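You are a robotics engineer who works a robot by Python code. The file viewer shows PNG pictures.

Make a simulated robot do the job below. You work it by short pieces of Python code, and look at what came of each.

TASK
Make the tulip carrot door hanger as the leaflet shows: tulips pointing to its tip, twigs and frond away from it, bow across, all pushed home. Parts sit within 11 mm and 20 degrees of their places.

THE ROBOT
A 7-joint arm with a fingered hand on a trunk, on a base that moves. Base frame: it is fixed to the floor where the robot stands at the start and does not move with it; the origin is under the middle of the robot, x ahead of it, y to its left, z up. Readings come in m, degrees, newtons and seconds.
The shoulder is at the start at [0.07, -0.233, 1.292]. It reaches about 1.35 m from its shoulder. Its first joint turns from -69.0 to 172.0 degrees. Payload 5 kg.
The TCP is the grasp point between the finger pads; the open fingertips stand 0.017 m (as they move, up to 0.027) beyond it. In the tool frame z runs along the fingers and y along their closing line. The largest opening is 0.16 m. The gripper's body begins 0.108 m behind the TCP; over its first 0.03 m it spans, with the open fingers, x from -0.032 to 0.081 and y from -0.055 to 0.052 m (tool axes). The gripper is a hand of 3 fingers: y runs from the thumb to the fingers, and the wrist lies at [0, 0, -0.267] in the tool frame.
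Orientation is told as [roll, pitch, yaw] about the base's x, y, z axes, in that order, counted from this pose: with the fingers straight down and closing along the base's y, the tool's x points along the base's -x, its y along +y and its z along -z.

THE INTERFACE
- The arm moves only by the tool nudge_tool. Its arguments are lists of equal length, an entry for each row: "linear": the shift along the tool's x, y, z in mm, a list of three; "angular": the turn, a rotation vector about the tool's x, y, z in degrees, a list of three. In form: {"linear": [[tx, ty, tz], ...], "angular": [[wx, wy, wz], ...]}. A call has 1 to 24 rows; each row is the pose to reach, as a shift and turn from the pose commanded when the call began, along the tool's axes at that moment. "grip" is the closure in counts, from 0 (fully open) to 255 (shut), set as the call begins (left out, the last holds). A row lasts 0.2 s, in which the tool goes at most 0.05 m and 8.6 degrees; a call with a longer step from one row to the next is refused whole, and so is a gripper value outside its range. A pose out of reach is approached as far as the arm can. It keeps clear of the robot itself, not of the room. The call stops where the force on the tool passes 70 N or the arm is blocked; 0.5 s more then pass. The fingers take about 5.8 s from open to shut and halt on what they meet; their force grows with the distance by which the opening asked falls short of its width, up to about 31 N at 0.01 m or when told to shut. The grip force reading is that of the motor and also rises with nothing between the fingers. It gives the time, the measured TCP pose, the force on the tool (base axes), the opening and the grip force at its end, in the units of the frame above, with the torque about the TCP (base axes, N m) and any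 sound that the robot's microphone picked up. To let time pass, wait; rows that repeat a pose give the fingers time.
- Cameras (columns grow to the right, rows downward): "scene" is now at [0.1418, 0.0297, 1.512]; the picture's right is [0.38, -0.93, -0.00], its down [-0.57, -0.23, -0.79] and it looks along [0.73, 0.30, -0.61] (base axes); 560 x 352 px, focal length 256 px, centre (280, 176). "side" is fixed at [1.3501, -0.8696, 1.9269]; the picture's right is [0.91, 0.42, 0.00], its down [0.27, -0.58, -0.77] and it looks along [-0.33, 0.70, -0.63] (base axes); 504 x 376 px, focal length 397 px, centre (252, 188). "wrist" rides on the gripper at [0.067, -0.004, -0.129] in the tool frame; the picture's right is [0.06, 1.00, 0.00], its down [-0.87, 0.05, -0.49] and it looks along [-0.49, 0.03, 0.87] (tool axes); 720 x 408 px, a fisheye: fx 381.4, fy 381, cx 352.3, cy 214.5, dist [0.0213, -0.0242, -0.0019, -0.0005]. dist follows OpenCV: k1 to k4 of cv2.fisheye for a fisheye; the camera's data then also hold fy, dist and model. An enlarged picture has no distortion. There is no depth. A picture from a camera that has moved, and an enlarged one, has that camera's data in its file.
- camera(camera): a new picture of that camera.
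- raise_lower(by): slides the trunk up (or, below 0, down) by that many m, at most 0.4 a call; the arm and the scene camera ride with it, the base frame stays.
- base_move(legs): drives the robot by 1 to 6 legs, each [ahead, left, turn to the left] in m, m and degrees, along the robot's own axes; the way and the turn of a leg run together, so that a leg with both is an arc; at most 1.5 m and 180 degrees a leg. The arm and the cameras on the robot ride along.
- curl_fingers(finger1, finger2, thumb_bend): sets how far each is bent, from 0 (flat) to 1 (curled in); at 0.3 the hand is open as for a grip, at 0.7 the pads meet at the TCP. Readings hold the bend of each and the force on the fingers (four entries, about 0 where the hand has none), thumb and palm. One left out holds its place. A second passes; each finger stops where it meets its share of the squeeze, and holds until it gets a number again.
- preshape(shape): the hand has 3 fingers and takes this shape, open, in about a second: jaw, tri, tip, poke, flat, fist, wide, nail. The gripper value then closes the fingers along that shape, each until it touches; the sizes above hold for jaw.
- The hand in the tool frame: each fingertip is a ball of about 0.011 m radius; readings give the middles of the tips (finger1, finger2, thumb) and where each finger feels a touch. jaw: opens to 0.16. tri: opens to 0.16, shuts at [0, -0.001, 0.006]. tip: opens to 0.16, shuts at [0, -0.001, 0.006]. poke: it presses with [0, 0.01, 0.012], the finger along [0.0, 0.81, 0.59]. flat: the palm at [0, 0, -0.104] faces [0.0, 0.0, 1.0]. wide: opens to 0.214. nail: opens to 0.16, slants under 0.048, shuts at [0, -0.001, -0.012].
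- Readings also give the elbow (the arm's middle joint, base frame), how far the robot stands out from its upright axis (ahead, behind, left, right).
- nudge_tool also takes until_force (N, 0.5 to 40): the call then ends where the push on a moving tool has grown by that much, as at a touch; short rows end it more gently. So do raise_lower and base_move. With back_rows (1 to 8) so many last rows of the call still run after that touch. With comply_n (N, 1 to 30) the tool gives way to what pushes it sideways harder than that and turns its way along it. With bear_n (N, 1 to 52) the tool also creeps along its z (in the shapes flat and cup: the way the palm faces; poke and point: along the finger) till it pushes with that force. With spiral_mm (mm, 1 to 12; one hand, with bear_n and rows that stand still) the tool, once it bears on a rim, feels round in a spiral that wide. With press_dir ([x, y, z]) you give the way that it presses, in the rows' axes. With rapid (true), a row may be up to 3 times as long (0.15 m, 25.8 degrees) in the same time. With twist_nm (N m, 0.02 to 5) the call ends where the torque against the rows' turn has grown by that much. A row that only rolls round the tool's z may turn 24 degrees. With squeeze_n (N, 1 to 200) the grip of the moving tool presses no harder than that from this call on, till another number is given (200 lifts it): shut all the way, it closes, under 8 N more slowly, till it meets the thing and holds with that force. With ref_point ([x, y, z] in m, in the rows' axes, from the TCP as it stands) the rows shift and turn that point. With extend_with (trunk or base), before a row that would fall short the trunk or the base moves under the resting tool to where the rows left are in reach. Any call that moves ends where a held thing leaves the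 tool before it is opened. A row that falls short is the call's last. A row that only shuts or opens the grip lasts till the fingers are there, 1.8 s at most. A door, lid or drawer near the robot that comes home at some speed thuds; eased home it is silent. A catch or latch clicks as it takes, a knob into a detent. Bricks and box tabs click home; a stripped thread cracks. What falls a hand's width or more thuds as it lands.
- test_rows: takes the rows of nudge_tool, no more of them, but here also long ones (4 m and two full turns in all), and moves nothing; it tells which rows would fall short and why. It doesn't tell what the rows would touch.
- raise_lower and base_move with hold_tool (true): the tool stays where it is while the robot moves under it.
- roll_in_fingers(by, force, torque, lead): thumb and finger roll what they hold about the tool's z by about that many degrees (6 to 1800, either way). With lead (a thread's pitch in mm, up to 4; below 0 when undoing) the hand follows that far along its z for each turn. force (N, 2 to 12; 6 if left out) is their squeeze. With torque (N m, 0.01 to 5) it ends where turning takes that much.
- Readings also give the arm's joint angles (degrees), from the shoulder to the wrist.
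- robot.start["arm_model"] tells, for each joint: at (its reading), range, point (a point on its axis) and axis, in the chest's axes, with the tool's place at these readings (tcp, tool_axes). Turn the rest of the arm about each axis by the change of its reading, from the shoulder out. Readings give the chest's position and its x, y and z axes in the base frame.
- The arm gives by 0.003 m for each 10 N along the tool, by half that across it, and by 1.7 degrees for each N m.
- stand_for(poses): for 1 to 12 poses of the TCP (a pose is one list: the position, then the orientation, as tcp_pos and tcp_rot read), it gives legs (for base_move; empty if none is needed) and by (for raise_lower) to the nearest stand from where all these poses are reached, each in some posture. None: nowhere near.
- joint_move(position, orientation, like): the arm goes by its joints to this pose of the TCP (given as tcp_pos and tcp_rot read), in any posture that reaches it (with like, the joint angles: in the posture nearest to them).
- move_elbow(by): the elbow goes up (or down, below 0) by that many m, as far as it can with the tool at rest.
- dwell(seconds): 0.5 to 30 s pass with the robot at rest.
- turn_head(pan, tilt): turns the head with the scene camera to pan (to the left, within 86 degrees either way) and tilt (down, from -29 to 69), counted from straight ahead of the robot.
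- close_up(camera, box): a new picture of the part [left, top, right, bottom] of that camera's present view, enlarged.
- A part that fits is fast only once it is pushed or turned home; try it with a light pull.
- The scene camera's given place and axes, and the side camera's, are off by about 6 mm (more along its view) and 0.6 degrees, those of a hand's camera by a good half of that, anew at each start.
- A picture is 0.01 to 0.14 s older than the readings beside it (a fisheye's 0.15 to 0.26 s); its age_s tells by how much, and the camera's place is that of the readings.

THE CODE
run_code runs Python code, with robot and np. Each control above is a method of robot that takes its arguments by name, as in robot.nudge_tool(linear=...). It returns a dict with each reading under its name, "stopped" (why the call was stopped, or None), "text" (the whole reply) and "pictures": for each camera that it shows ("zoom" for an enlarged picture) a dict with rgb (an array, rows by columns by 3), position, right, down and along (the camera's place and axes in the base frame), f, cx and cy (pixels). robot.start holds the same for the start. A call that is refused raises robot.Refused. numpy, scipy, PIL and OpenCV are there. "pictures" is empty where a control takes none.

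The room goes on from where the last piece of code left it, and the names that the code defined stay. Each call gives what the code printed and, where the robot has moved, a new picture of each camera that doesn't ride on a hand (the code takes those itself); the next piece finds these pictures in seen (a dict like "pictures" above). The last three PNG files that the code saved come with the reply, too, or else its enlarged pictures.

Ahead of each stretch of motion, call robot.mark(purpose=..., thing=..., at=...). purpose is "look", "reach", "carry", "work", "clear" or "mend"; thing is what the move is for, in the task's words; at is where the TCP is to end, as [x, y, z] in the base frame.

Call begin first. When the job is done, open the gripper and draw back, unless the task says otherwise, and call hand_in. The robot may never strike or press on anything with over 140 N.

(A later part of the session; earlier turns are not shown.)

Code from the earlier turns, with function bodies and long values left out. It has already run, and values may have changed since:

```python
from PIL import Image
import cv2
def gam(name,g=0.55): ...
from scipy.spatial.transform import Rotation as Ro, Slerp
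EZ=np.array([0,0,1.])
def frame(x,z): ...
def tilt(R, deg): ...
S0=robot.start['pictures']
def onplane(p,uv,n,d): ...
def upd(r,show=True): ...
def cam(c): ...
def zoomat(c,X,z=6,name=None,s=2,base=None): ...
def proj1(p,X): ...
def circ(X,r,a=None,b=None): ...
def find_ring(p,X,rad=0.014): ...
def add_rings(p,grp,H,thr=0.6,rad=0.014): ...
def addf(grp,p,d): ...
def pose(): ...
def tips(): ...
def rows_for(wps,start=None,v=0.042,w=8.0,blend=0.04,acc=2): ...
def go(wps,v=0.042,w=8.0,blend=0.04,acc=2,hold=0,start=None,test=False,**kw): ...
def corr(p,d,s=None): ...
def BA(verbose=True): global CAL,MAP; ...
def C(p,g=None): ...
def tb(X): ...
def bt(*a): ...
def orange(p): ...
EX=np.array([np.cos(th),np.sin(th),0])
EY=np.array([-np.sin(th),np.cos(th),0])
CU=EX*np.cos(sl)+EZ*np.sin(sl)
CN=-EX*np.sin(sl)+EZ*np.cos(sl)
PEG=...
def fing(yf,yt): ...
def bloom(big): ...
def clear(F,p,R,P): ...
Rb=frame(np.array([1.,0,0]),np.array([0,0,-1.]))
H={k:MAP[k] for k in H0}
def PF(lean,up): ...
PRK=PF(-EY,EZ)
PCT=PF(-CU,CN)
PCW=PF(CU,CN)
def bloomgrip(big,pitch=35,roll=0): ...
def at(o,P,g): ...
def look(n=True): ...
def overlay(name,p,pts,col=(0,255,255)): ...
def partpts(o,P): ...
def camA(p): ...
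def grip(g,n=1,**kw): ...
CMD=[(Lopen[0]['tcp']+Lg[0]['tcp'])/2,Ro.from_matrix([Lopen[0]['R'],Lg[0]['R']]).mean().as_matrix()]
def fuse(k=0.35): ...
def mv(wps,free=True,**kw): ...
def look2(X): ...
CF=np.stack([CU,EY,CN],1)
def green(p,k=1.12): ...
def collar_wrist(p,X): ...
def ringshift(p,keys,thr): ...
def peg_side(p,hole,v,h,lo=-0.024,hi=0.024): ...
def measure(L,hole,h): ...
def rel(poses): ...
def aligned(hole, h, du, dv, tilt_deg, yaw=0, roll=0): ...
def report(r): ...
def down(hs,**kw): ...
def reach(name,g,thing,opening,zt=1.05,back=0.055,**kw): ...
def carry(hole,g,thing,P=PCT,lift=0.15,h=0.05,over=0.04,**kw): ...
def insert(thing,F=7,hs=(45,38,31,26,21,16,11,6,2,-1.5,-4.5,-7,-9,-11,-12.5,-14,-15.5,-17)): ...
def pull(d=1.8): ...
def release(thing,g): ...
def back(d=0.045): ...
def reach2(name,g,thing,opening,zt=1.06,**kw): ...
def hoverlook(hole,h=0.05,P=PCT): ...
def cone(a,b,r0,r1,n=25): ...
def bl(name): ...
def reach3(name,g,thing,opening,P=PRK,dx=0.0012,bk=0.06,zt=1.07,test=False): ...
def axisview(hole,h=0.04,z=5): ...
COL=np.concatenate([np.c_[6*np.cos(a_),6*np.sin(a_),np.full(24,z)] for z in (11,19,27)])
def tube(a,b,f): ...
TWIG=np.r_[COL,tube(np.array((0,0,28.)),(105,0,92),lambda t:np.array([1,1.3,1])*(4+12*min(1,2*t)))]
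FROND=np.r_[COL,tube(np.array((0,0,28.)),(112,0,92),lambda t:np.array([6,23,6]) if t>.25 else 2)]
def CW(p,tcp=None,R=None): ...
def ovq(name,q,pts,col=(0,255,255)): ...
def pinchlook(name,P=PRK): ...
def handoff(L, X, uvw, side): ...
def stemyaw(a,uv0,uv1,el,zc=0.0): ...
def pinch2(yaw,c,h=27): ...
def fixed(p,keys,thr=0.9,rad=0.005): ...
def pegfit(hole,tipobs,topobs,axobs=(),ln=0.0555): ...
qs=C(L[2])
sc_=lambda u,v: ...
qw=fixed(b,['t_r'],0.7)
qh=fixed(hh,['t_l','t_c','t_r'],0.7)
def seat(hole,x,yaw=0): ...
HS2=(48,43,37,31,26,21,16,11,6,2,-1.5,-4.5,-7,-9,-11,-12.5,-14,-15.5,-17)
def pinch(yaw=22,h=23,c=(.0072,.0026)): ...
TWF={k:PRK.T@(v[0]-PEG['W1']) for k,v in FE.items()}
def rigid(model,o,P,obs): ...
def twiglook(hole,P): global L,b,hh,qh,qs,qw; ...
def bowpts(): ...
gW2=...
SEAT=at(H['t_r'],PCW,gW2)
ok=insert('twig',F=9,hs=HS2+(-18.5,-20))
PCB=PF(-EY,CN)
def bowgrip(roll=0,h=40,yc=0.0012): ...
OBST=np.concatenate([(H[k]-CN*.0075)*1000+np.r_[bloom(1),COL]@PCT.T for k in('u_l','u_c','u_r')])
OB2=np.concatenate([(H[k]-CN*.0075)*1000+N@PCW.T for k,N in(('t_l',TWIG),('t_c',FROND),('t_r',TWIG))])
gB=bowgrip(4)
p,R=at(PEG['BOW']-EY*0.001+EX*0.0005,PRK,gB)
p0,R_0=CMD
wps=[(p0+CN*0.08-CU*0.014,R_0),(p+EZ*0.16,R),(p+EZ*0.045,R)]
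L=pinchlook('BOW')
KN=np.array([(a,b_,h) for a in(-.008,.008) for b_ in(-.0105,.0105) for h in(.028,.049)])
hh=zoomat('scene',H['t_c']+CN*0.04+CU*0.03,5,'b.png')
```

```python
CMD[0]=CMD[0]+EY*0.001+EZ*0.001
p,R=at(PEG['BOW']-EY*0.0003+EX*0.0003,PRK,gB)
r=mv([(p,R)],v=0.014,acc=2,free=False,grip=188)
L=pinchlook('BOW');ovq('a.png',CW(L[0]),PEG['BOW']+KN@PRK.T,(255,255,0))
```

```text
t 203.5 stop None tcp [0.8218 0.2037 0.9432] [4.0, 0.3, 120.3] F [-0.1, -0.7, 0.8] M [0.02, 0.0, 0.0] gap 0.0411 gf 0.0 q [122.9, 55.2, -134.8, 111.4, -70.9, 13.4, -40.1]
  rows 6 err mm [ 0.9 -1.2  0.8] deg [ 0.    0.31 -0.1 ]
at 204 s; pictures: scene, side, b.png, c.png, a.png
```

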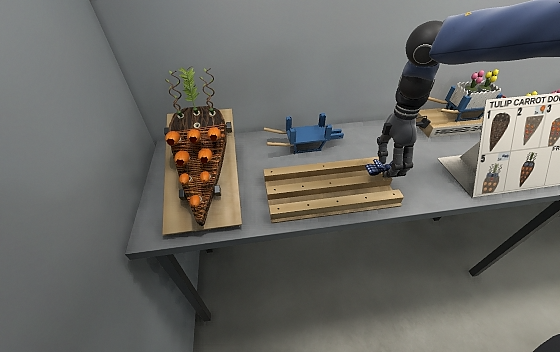

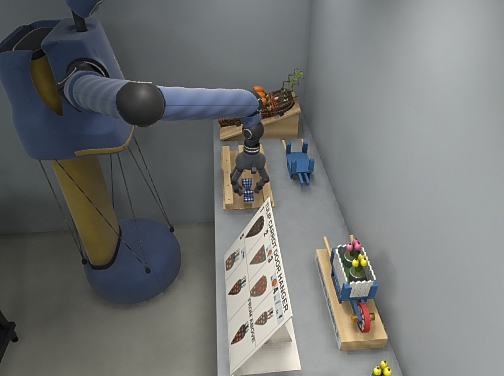

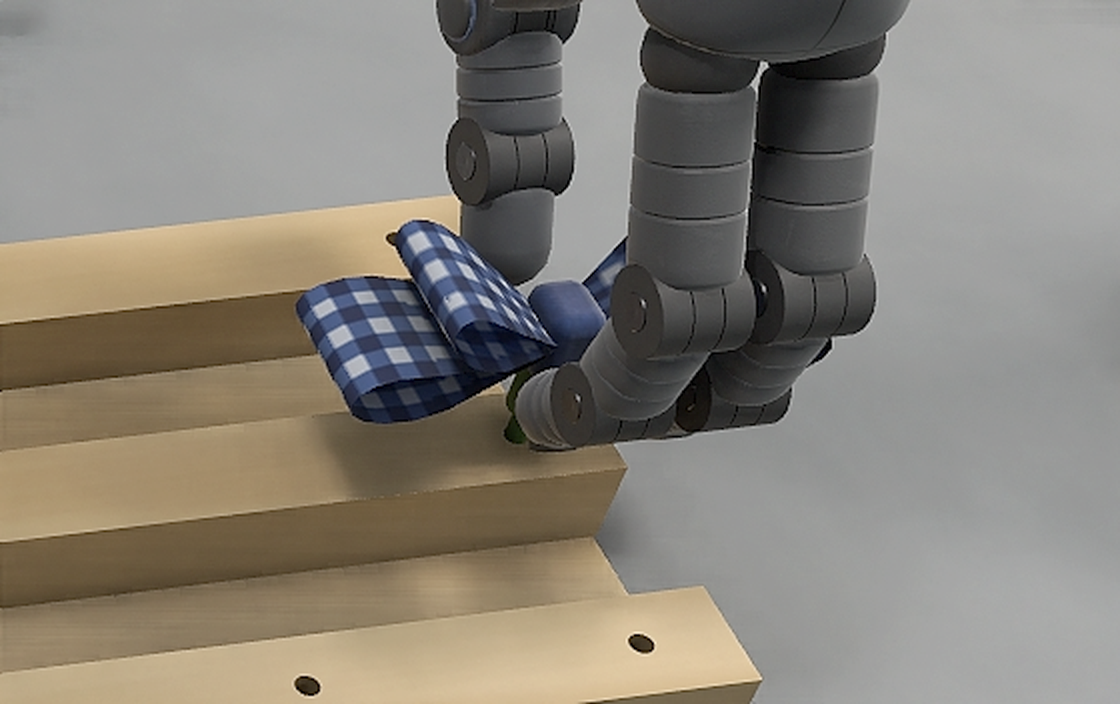

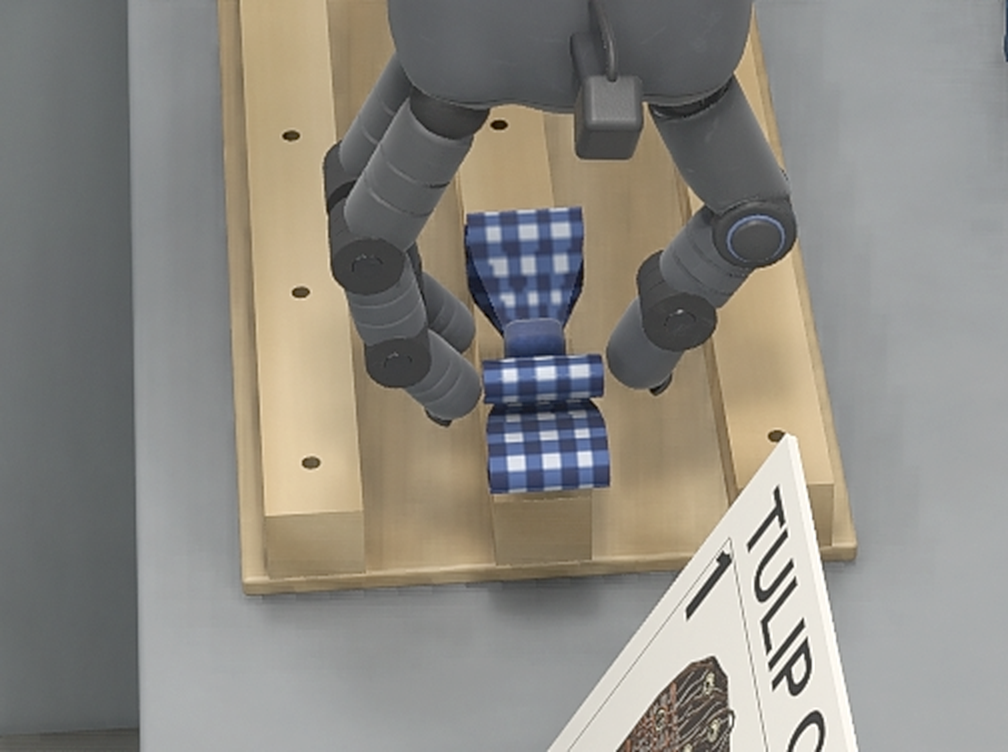

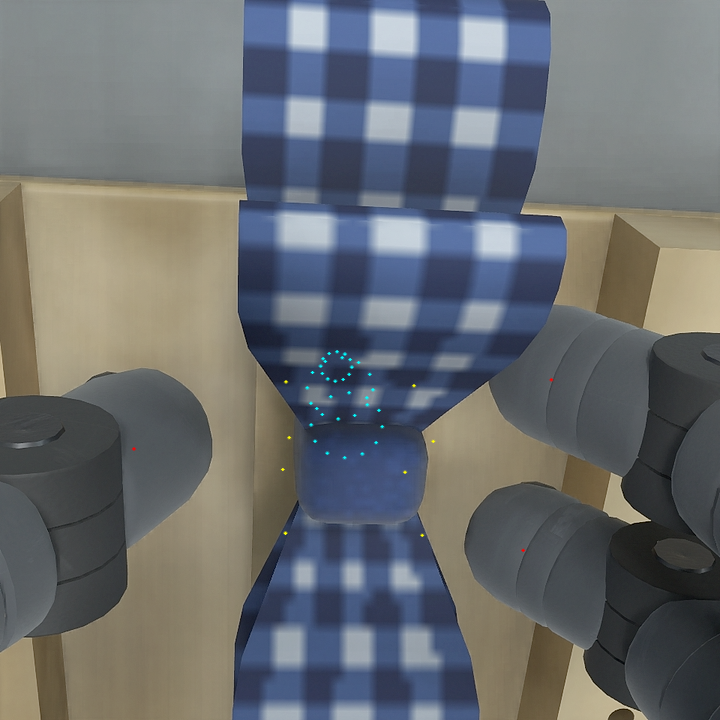

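```python
r=grip(255,squeeze_n=20);print(r.get('touch'),r['bend'],r.get('mean force'))
L=pinchlook('BOW');ovq('a.png',CW(L[0]),PEG['BOW']+KN@PRK.T,(255,255,0))
```

```text
t 205.2 stop None tcp [0.8215 0.2033 0.9427] [4.0, 0.3, 120.3] F [-0.5, -0.7, 0.5] M [0.0, 0.01, 0.01] gap 0.0177 gf 19.7 q [122.9, 55.3, -134.8, 111.5, -70.9, 13.3, -40.1]
  tips [[14.8, 19.0, 5.4], [-14.4, 19.7, 6.2], [-0.6, -19.2, 4.2]] ff [9.6, 8.7, 0.0, 0.0, 17.8, 0.0]
[[0.0179, 0.011, 0.0049], [-0.018, 0.0123, 0.0043], [-0.0008, -0.0106, 0.006]] [0.66, 0.65, 0.66] [-0.63, -0.34, 0.0]
at 205 s; pictures: scene, side, b.png, c.png, a.png
```

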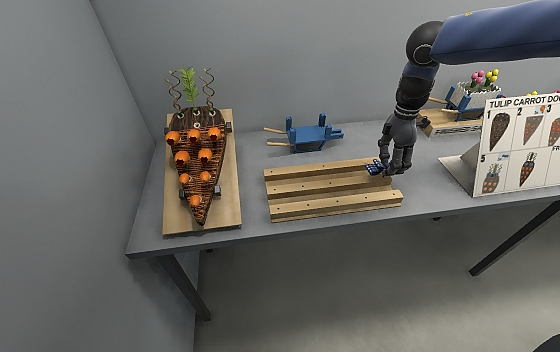

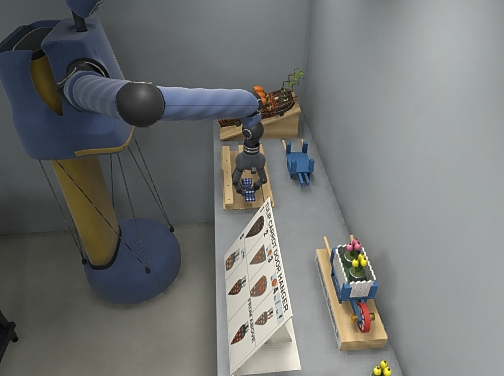

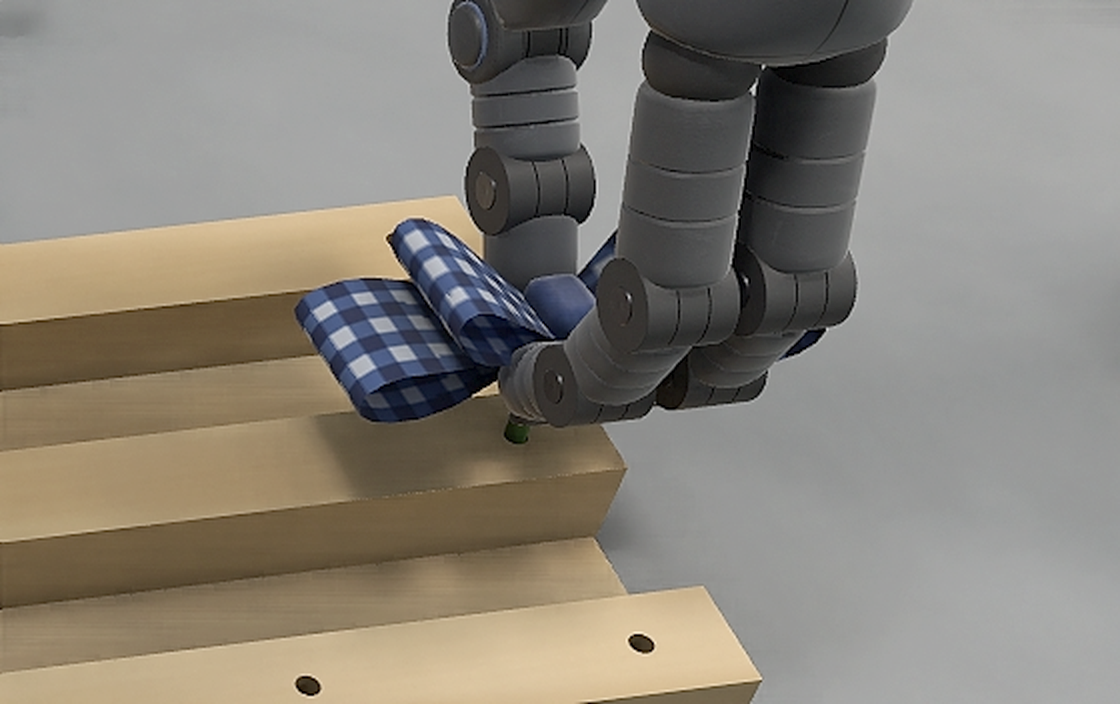

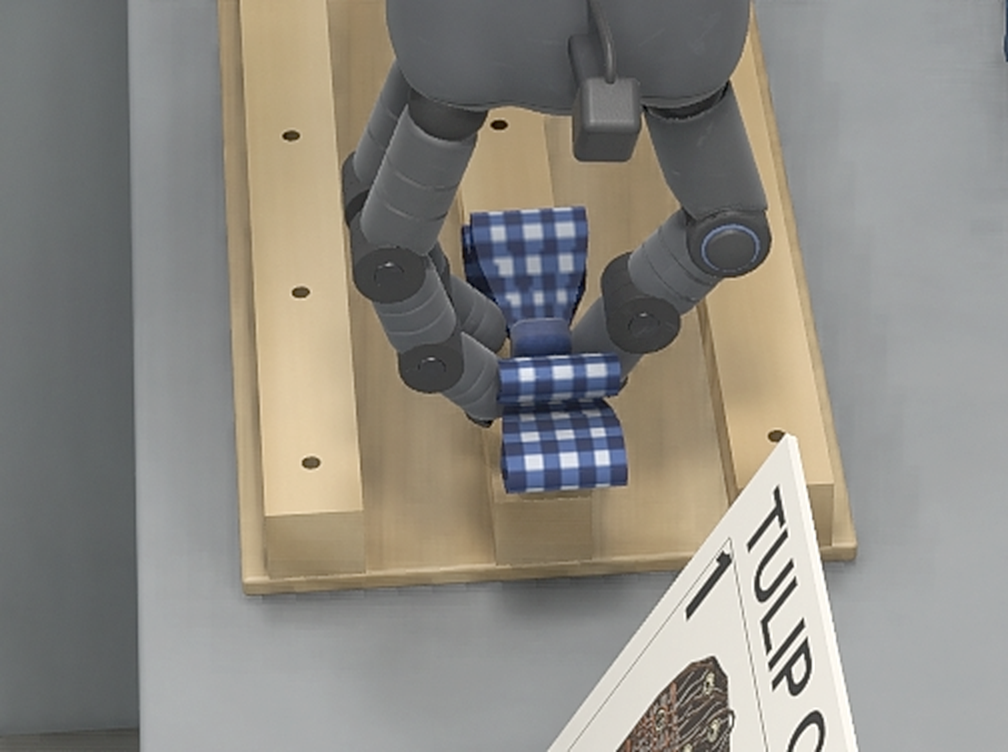

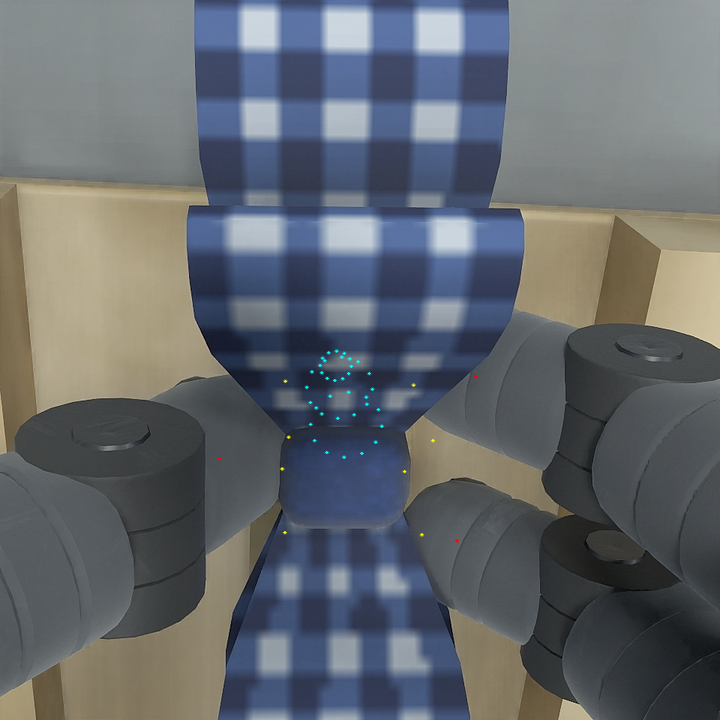

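```python
Pp=(Ro.from_rotvec(EZ*np.radians(3))*Ro.from_rotvec(EY*np.radians(2.2))).as_matrix()@PRK;org=PEG['BOW']+EX*0.0006-EY*0.0006
gB2=(Pp.T@(CMD[0]-org),Pp.T@CMD[1])
carry('bow',gB2,'bow',P=PCB,lift=0.2,over=0.06,v=0.047,test=True)
r=carry('bow',gB2,'bow',P=PCB,lift=0.2,over=0.06,v=0.047)
L=hoverlook('bow',P=PCB)
b=zoomat('wrist',H['bow']+CN*0.06,2.2,'b.png',s=1);gam('b.png',.75)
hh=zoomat('scene',H['bow']+CN*0.06,6,'a.png');gam('a.png',.75)
qh=fixed(hh,['t_l','bow','t_r'],0.6);qs=C(L[2])
pts=np.r_[H['bow']+np.outer(np.arange(0,.1,.005),CN),circ(H['bow'],.01)[::6]]
ovq('a.png',qh,pts);ovq('b.png',CW(b),H['bow']+CN*.05+KN@PCB.T,(255,255,0))
```

```text
20 every row is in reach
fingertips at the last pose, as now bent (base frame): [[0.654, 0.76, 1.111], [0.639, 0.786, 1.111], [0.678, 0.789, 1.125]]
t 210.3 stop None tcp [0.6614 0.7806 1.1226] [-18.3, -1.0, 117.4] F [-0.3, 0.5, 0.8] M [0.02, 0.0, 0.02] gap 0.0176 gf 20.1 q [122.8, 4.7, -113.8, 94.2, -66.3, 12.6, 1.7]
  rows 20 err mm [ 1.3 -0.4 -0.6] deg [ 0.13  0.13 -0.04]
[9.5, 8.6, 0.0, 0.0, 18.6, 0.0] [[0.0148, 0.019, 0.0054], [-0.0144, 0.0197, 0.0062], [-0.0006, -0.0192, 0.0042]] None
scene 2 [[0.1, -0.0, 0.1], [0.2, -0.1, 0.1]]
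at 210 s; pictures: scene, side, c.png, a.png, b.png
```

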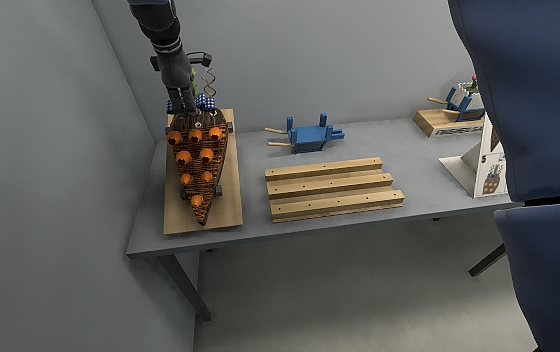

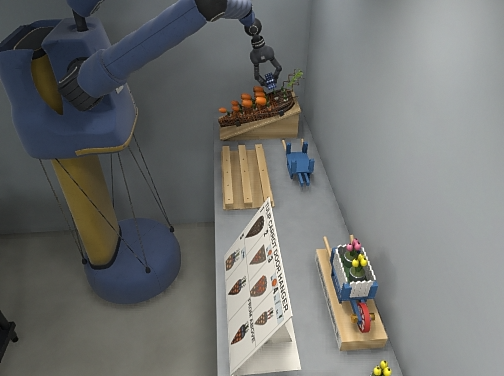

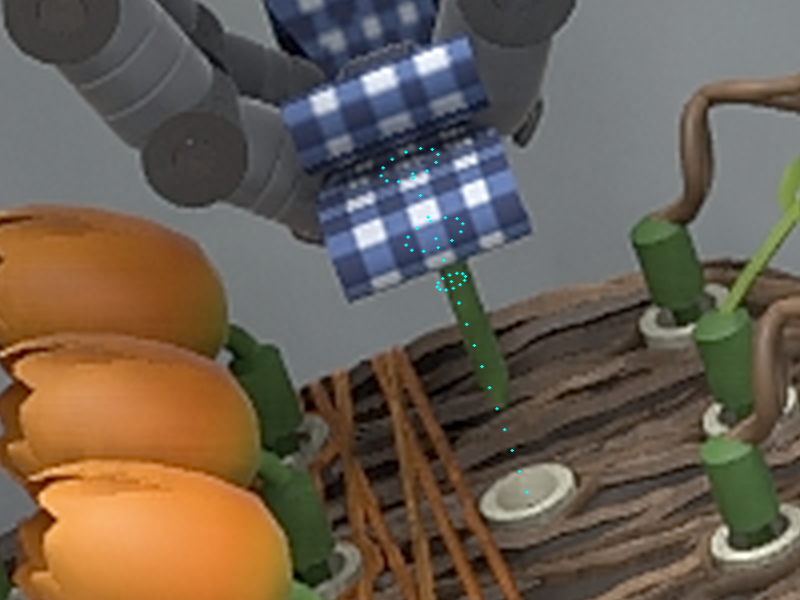

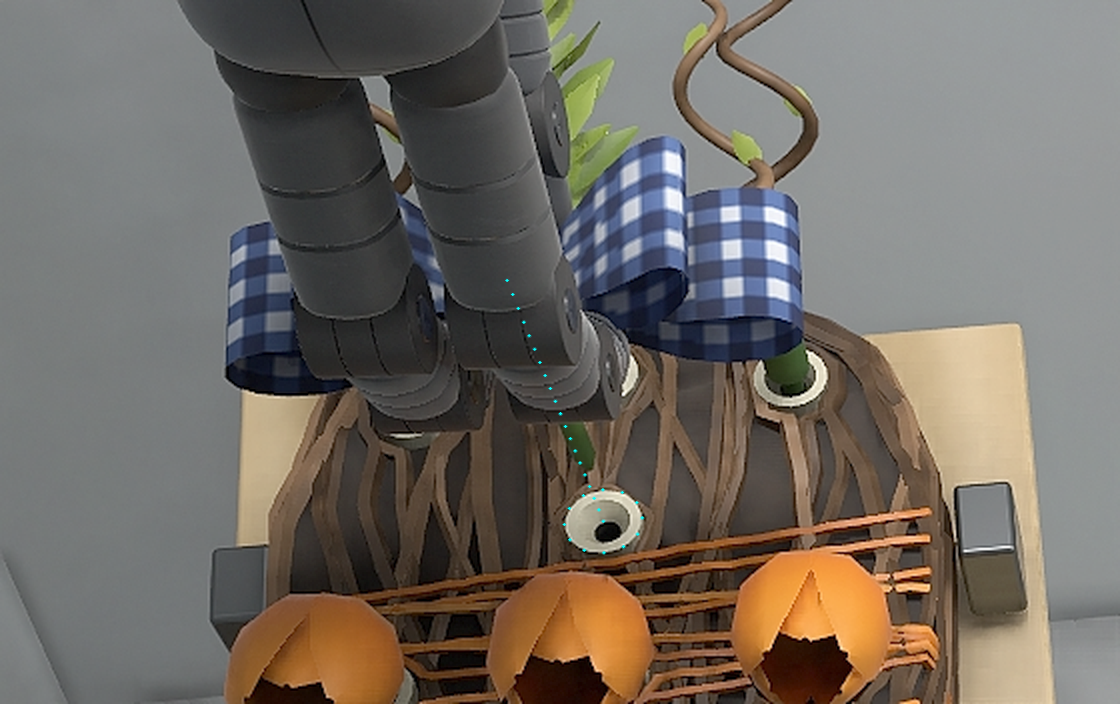

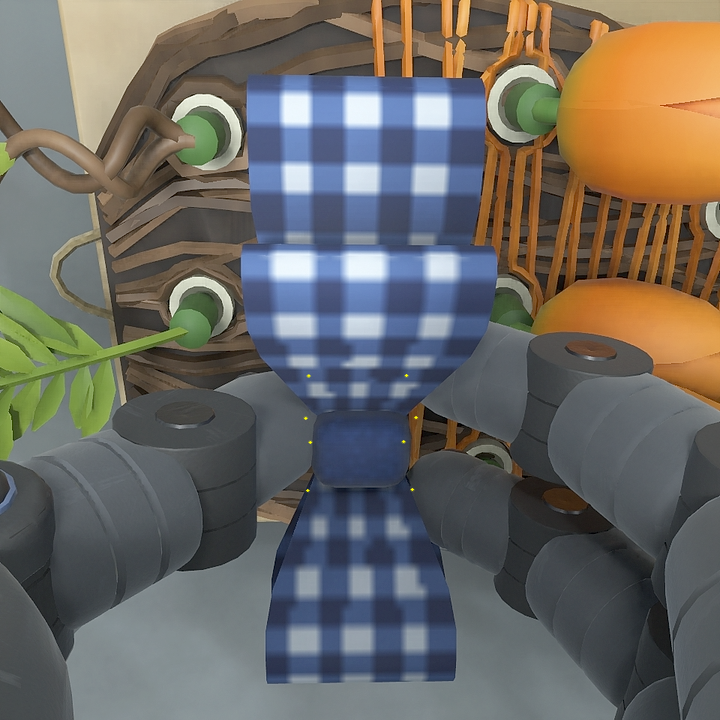

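```python
x=pegfit('bow',[(qs,sc_(504,406)),(qh,(590,472))],[],[(qs,sc_(453,268)),(qh,(574,426))])
assert np.abs(x[:2]).max()<0.005 and np.abs(x[3:]).max()<0.06
x[3:]*=0.7
SEAT=seat('bow',x)
ok=insert('bow',F=9,hs=HS2+(-18.5,-20));print(ok)
L=hoverlook('bow',-0.008,P=PCB)
```

```text
top [ 1.4 -2.9 75.7] tilt u,v [ 0.2 -1.9] tip [ 1.2 -1.1] res 0.46
t 214.4 stop stopped in row 17: the force on the tool changed by as much as was asked; the commanded pose now lies on the row's line, as far along as the tool got tcp [0.6772 0.79   1.0683] [-18.5, 0.1, 117.0] F [-0.1, -2.8, 2.0] M [-0.01, 0.05, 0.07] gap 0.0177 gf 20.1 q [118.9, 3.1, -115.8, 91.9, -65.4, 9.3, 1.1]
  uvh [ 0.8 -3.4 -9.2] F uvn [-0.7 -2.4  2.4] ff [9.7, 9.4, 0.1, 0.0, 19.5, 0.0] {'heard': 'snap', 'stopped in row 17': "the force on the tool changed by as much as was asked; the commanded pose now lies on the row's line, as far along as the tool got"}
t 215.0 stop None tcp [0.677  0.79   1.0687] [-18.3, 0.0, 116.9] F [2.7, -3.0, -3.2] M [-0.02, 0.04, 0.04] gap 0.0182 gf 20.2 q [118.9, 3.1, -115.8, 91.9, -65.5, 9.4, 1.2]
  uvh [ 0.8 -3.3 -8.8] F uvn [-0.2 -3.2 -1.8] ff [9.3, 9.4, 0.1, 0.1, 18.5, 0.1] {}
True
at 215 s; pictures: scene, side, a.png, c.png
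```

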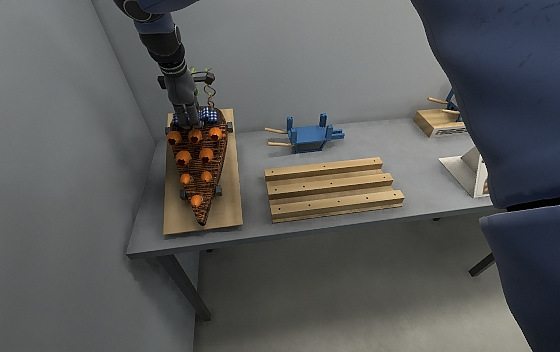

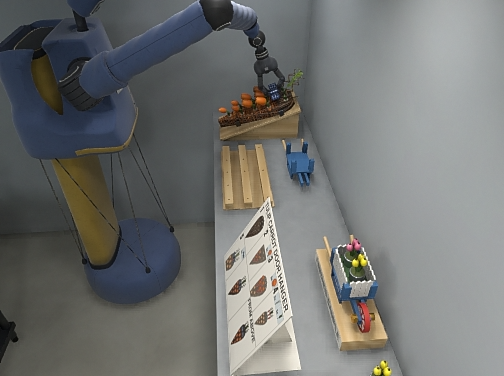

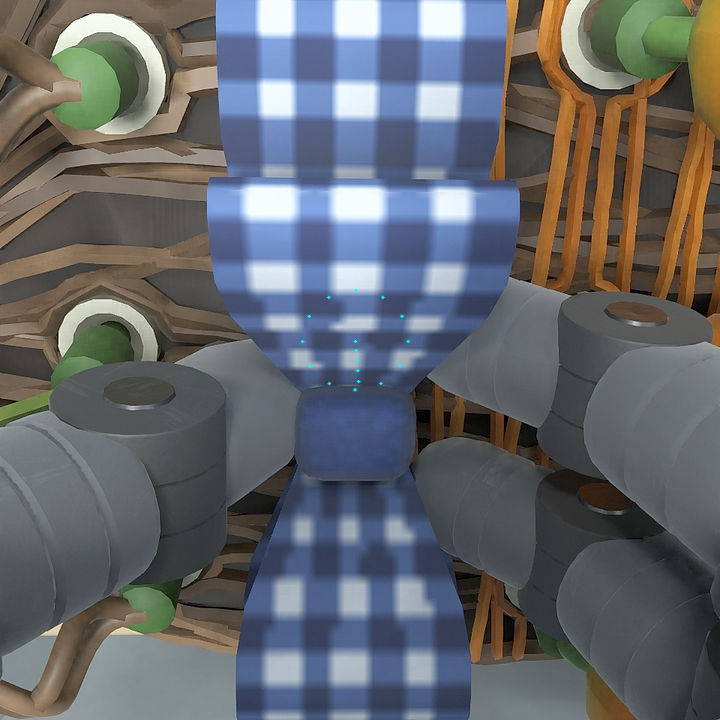

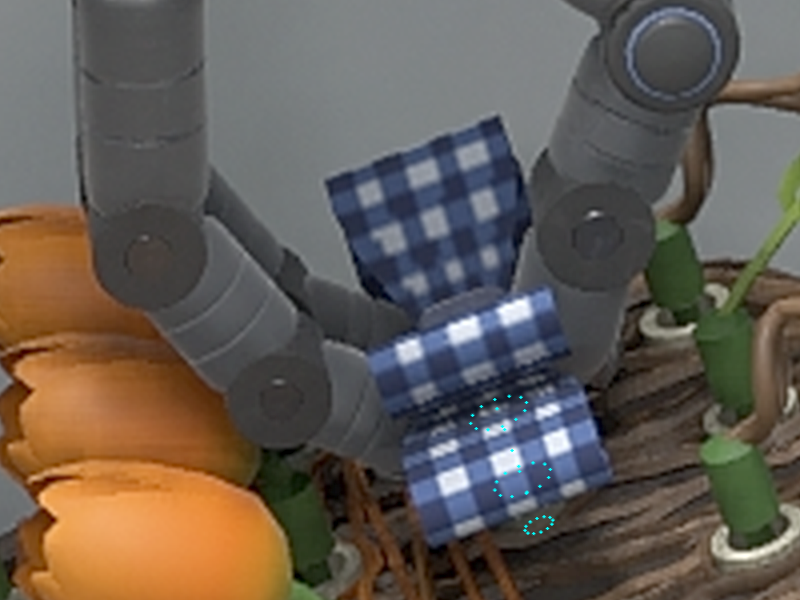

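```python
release('bow',201)
end=bt(860,90,1200)
robot.mark(purpose='clear',thing='bow',at=list(end))
p0,R_0=CMD
r=mv([(p0+CN*0.075,R_0)],v=0.03,acc=1);print(r.get('heard'))
r=mv([(CMD[0]+CN*0.05,R_0),(end,R_0)],blend=0.025,v=0.025,grip=0);print(r.get('heard'))
fa=zoomat('scene',H['u_c']+CN*0.03,2.1,'a.png',s=3);gam('a.png',.8)
fb=zoomat('side',H['u_c']+CN*0.04-CU*0.02,4.2,'b.png',s=3);gam('b.png',.8)
fc=zoomat('scene',H['bow']+CN*0.03,5,'c.png');gam('c.png',.8)
pts=[H[k]-CN*.0075+PCT@np.array([.038,0,.0605]) for k in('tip','b_l','b_r')]+[H[k]-CN*.0075+PCT@np.array([.048,0,.0665]) for k in('m_l','m_r','u_l','u_c','u_r')]
pts+=[H[k]+CN*.0195 for k in H if k!='bow']+[H['bow']-CN*.0075+PCB@np.array([a,b_,.067]) for a in(-.04,.04) for b_ in(-.019,.019)]
for n,q in(('a.png',fa),('b.png',fb),('c.png',fc)): overlay(n,q,np.array(pts))
```

```text
t 217.3 stop None tcp [0.6794 0.7912 1.0689] [-18.5, 0.0, 116.9] F [8.0, 4.9, 2.3] M [-0.04, 0.03, 0.09] gap 0.0338 gf 0.1 q [118.9, 3.1, -115.8, 91.8, -65.5, 9.3, 1.0]
  tips [[15.8, 22.5, 5.0], [-14.7, 27.1, 5.6], [-0.6, -29.3, 4.4]] ff [8.4, 1.5, 0.1, 0.0, 0.0, 0.1]
None
t 219.3 stop None tcp [0.6514 0.7761 1.1415] [-18.6, 0.1, 117.0] F [-0.4, -0.1, 0.5] M [-0.03, -0.01, -0.03] gap 0.0348 gf 0.0 q [123.9, 4.2, -112.5, 94.4, -68.7, 13.4, 2.3]
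  rows 4 err mm [-3.5 -1.2  1.3] deg [ 0.16 -0.   -0.06]
None
t 222.9 stop None tcp [0.6991 0.5083 1.2016] [-18.6, 0.1, 117.0] F [0.5, 0.4, -0.3] M [-0.01, -0.01, 0.02] gap 0.1597 gf 0.0 q [135.1, 30.8, -115.3, 119.7, -70.4, 14.0, -1.2]
  rows 15 err mm [-0.4  0.7  1.6] deg [ 0.16 -0.   -0.06]
None
at 223 s; pictures: scene, side, a.png, b.png, c.png
```

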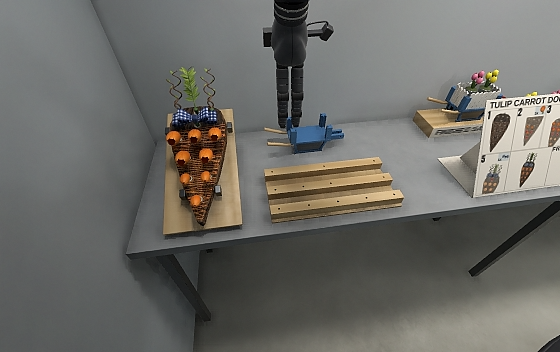

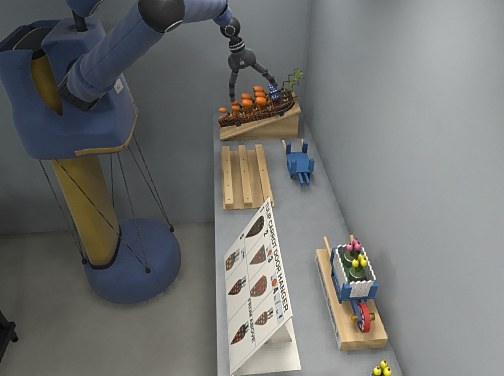

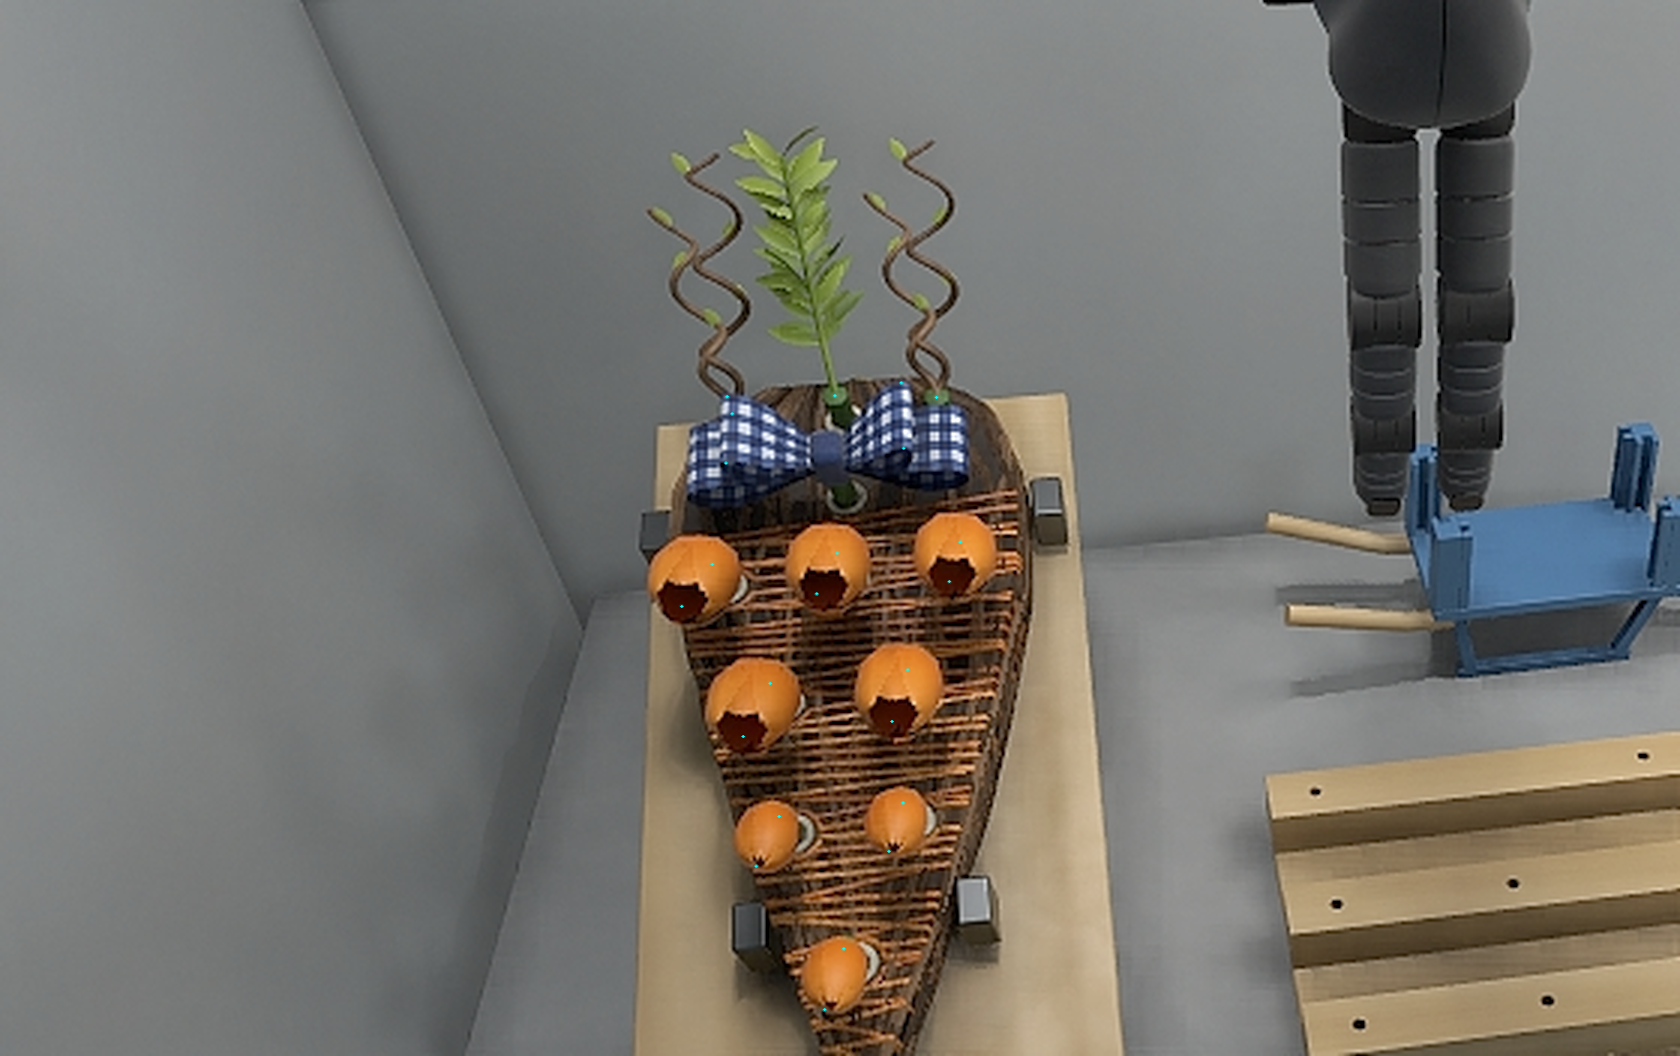

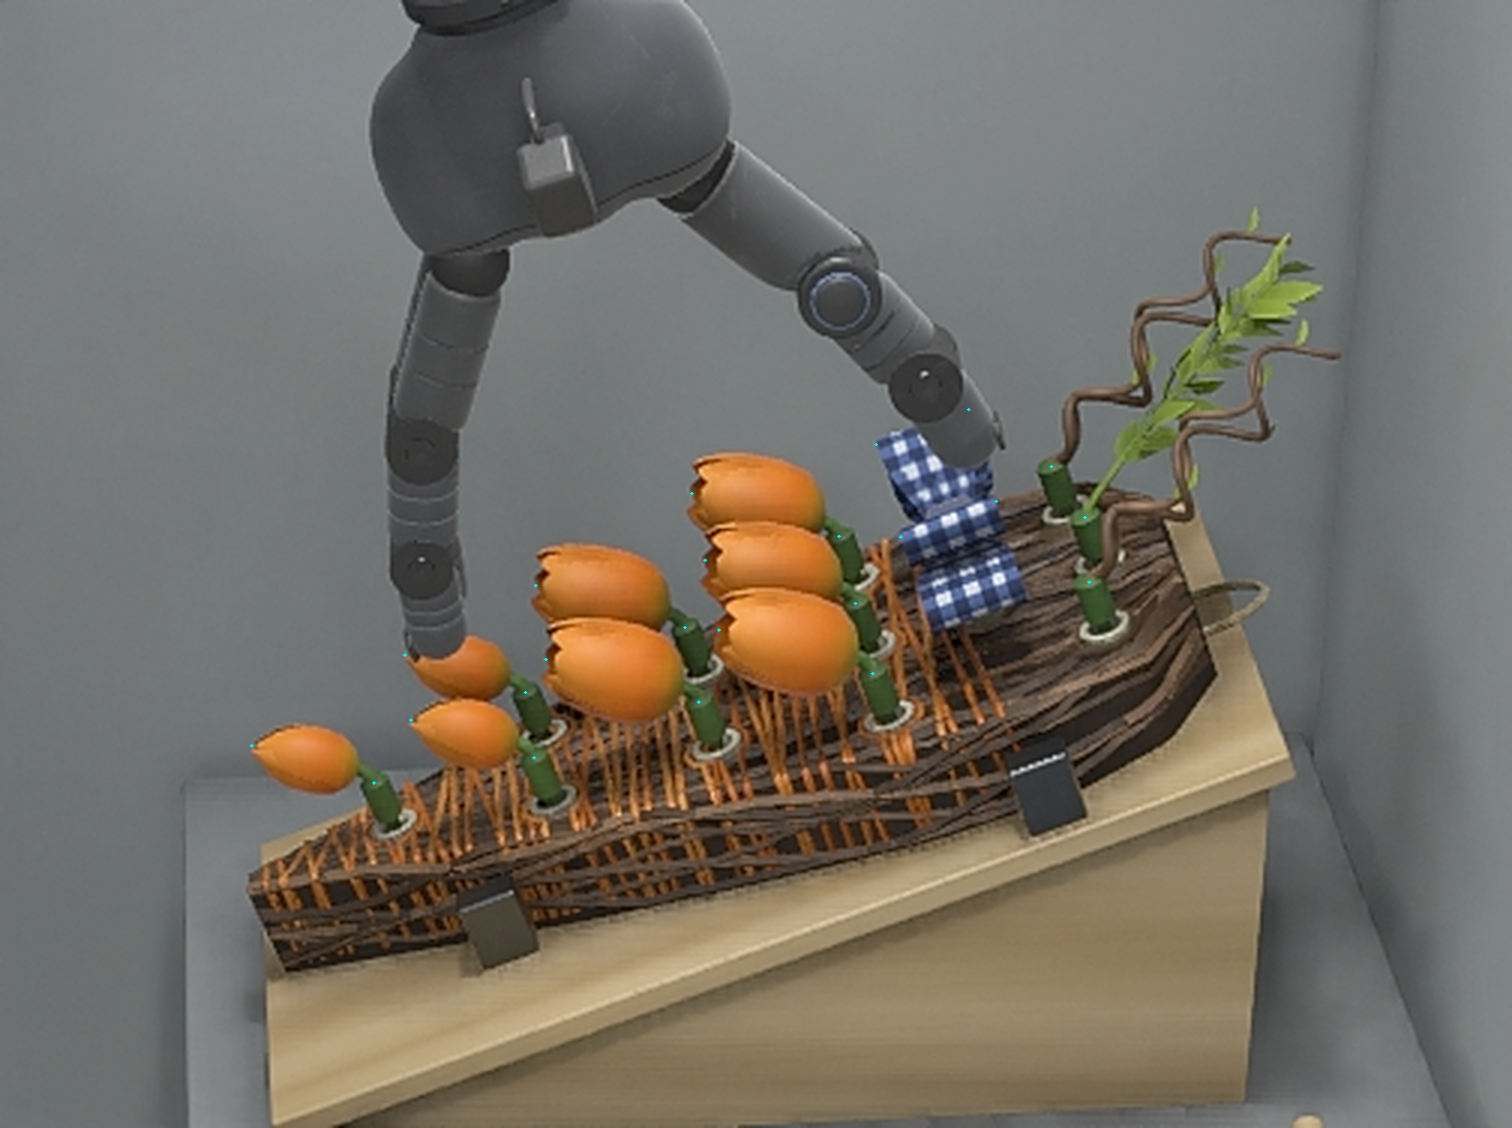

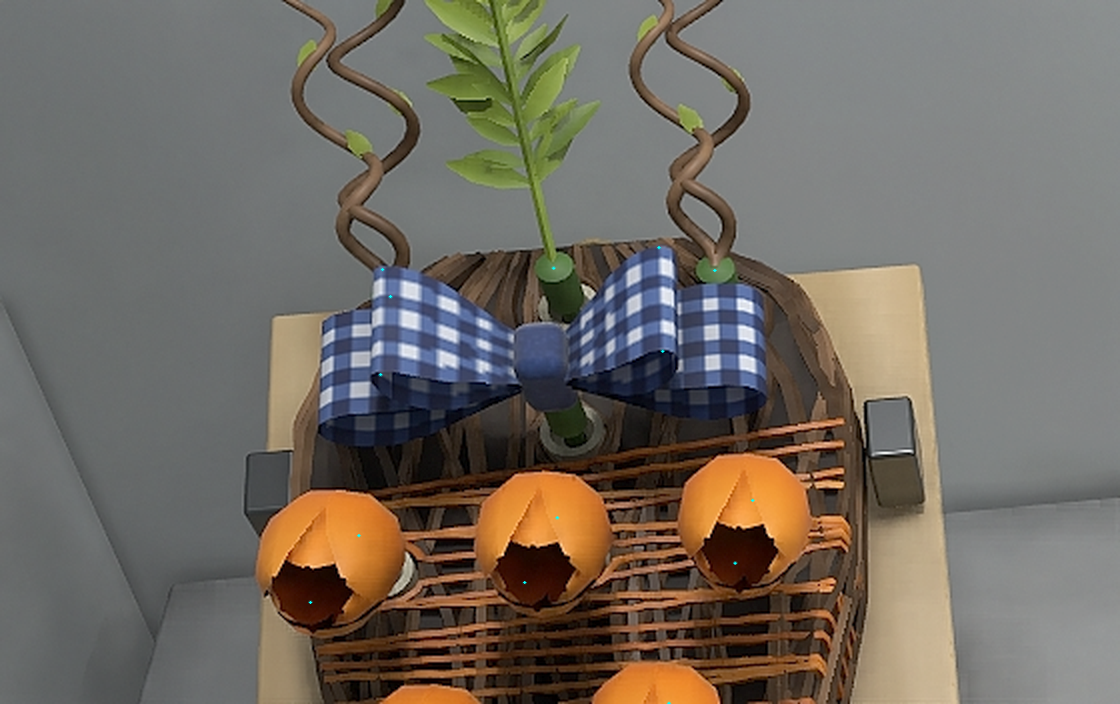

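```python
now=zoomat('scene',H['bow']+CN*0.06,6,'a.png');gam('a.png',.75)
qn=fixed(now,['t_r','bow','u_l'],0.3)
A0=hh['rgb'];A1=now['rgb']
def match(box):
    l,t,r_,b_=box;m=cv2.matchTemplate(cv2.resize(A1,None,fx=4,fy=4),cv2.resize(A0[t:b_,l:r_],None,fx=4,fy=4),cv2.TM_CCOEFF_NORMED);_,s,_,loc=cv2.minMaxLoc(m);return (loc[0]/4-l,loc[1]/4-t,round(s,2))
for k,bx in dict(clamp=(470,235,520,310),u_l=(120,298,198,345),u_c=(248,290,322,345),u_r=(370,280,440,345)).items(): print(k,match(bx))
s2=zoomat('side',H['u_c']+CN*0.02+CU*0.02,6,'b.png',s=3);gam('b.png',.75)
overlay('b.png',s2,np.concatenate([partpts(H[k]-CN*.0075,PCT)[12:] for k in H if k!='bow']))
s3=robot.camera(camera='side')['pictures']['side']['rgb']
Image.fromarray(np.hstack([S0['side']['rgb'][60:,200:420],s3[60:,200:420]])).resize((1320,948),Image.LANCZOS).save('c.png')
```

```text
scene 2 [[-1.7, -1.4, -2.1], [0.3, 0.0, 0.3]]
clamp (0.5, 0.0, 0.98)
u_l (0.25, 0.25, 0.82)
u_c (0.0, 0.0, 0.86)
u_r (0.0, 0.0, 0.99)
at 223 s; pictures: a.png, b.png, c.png
```

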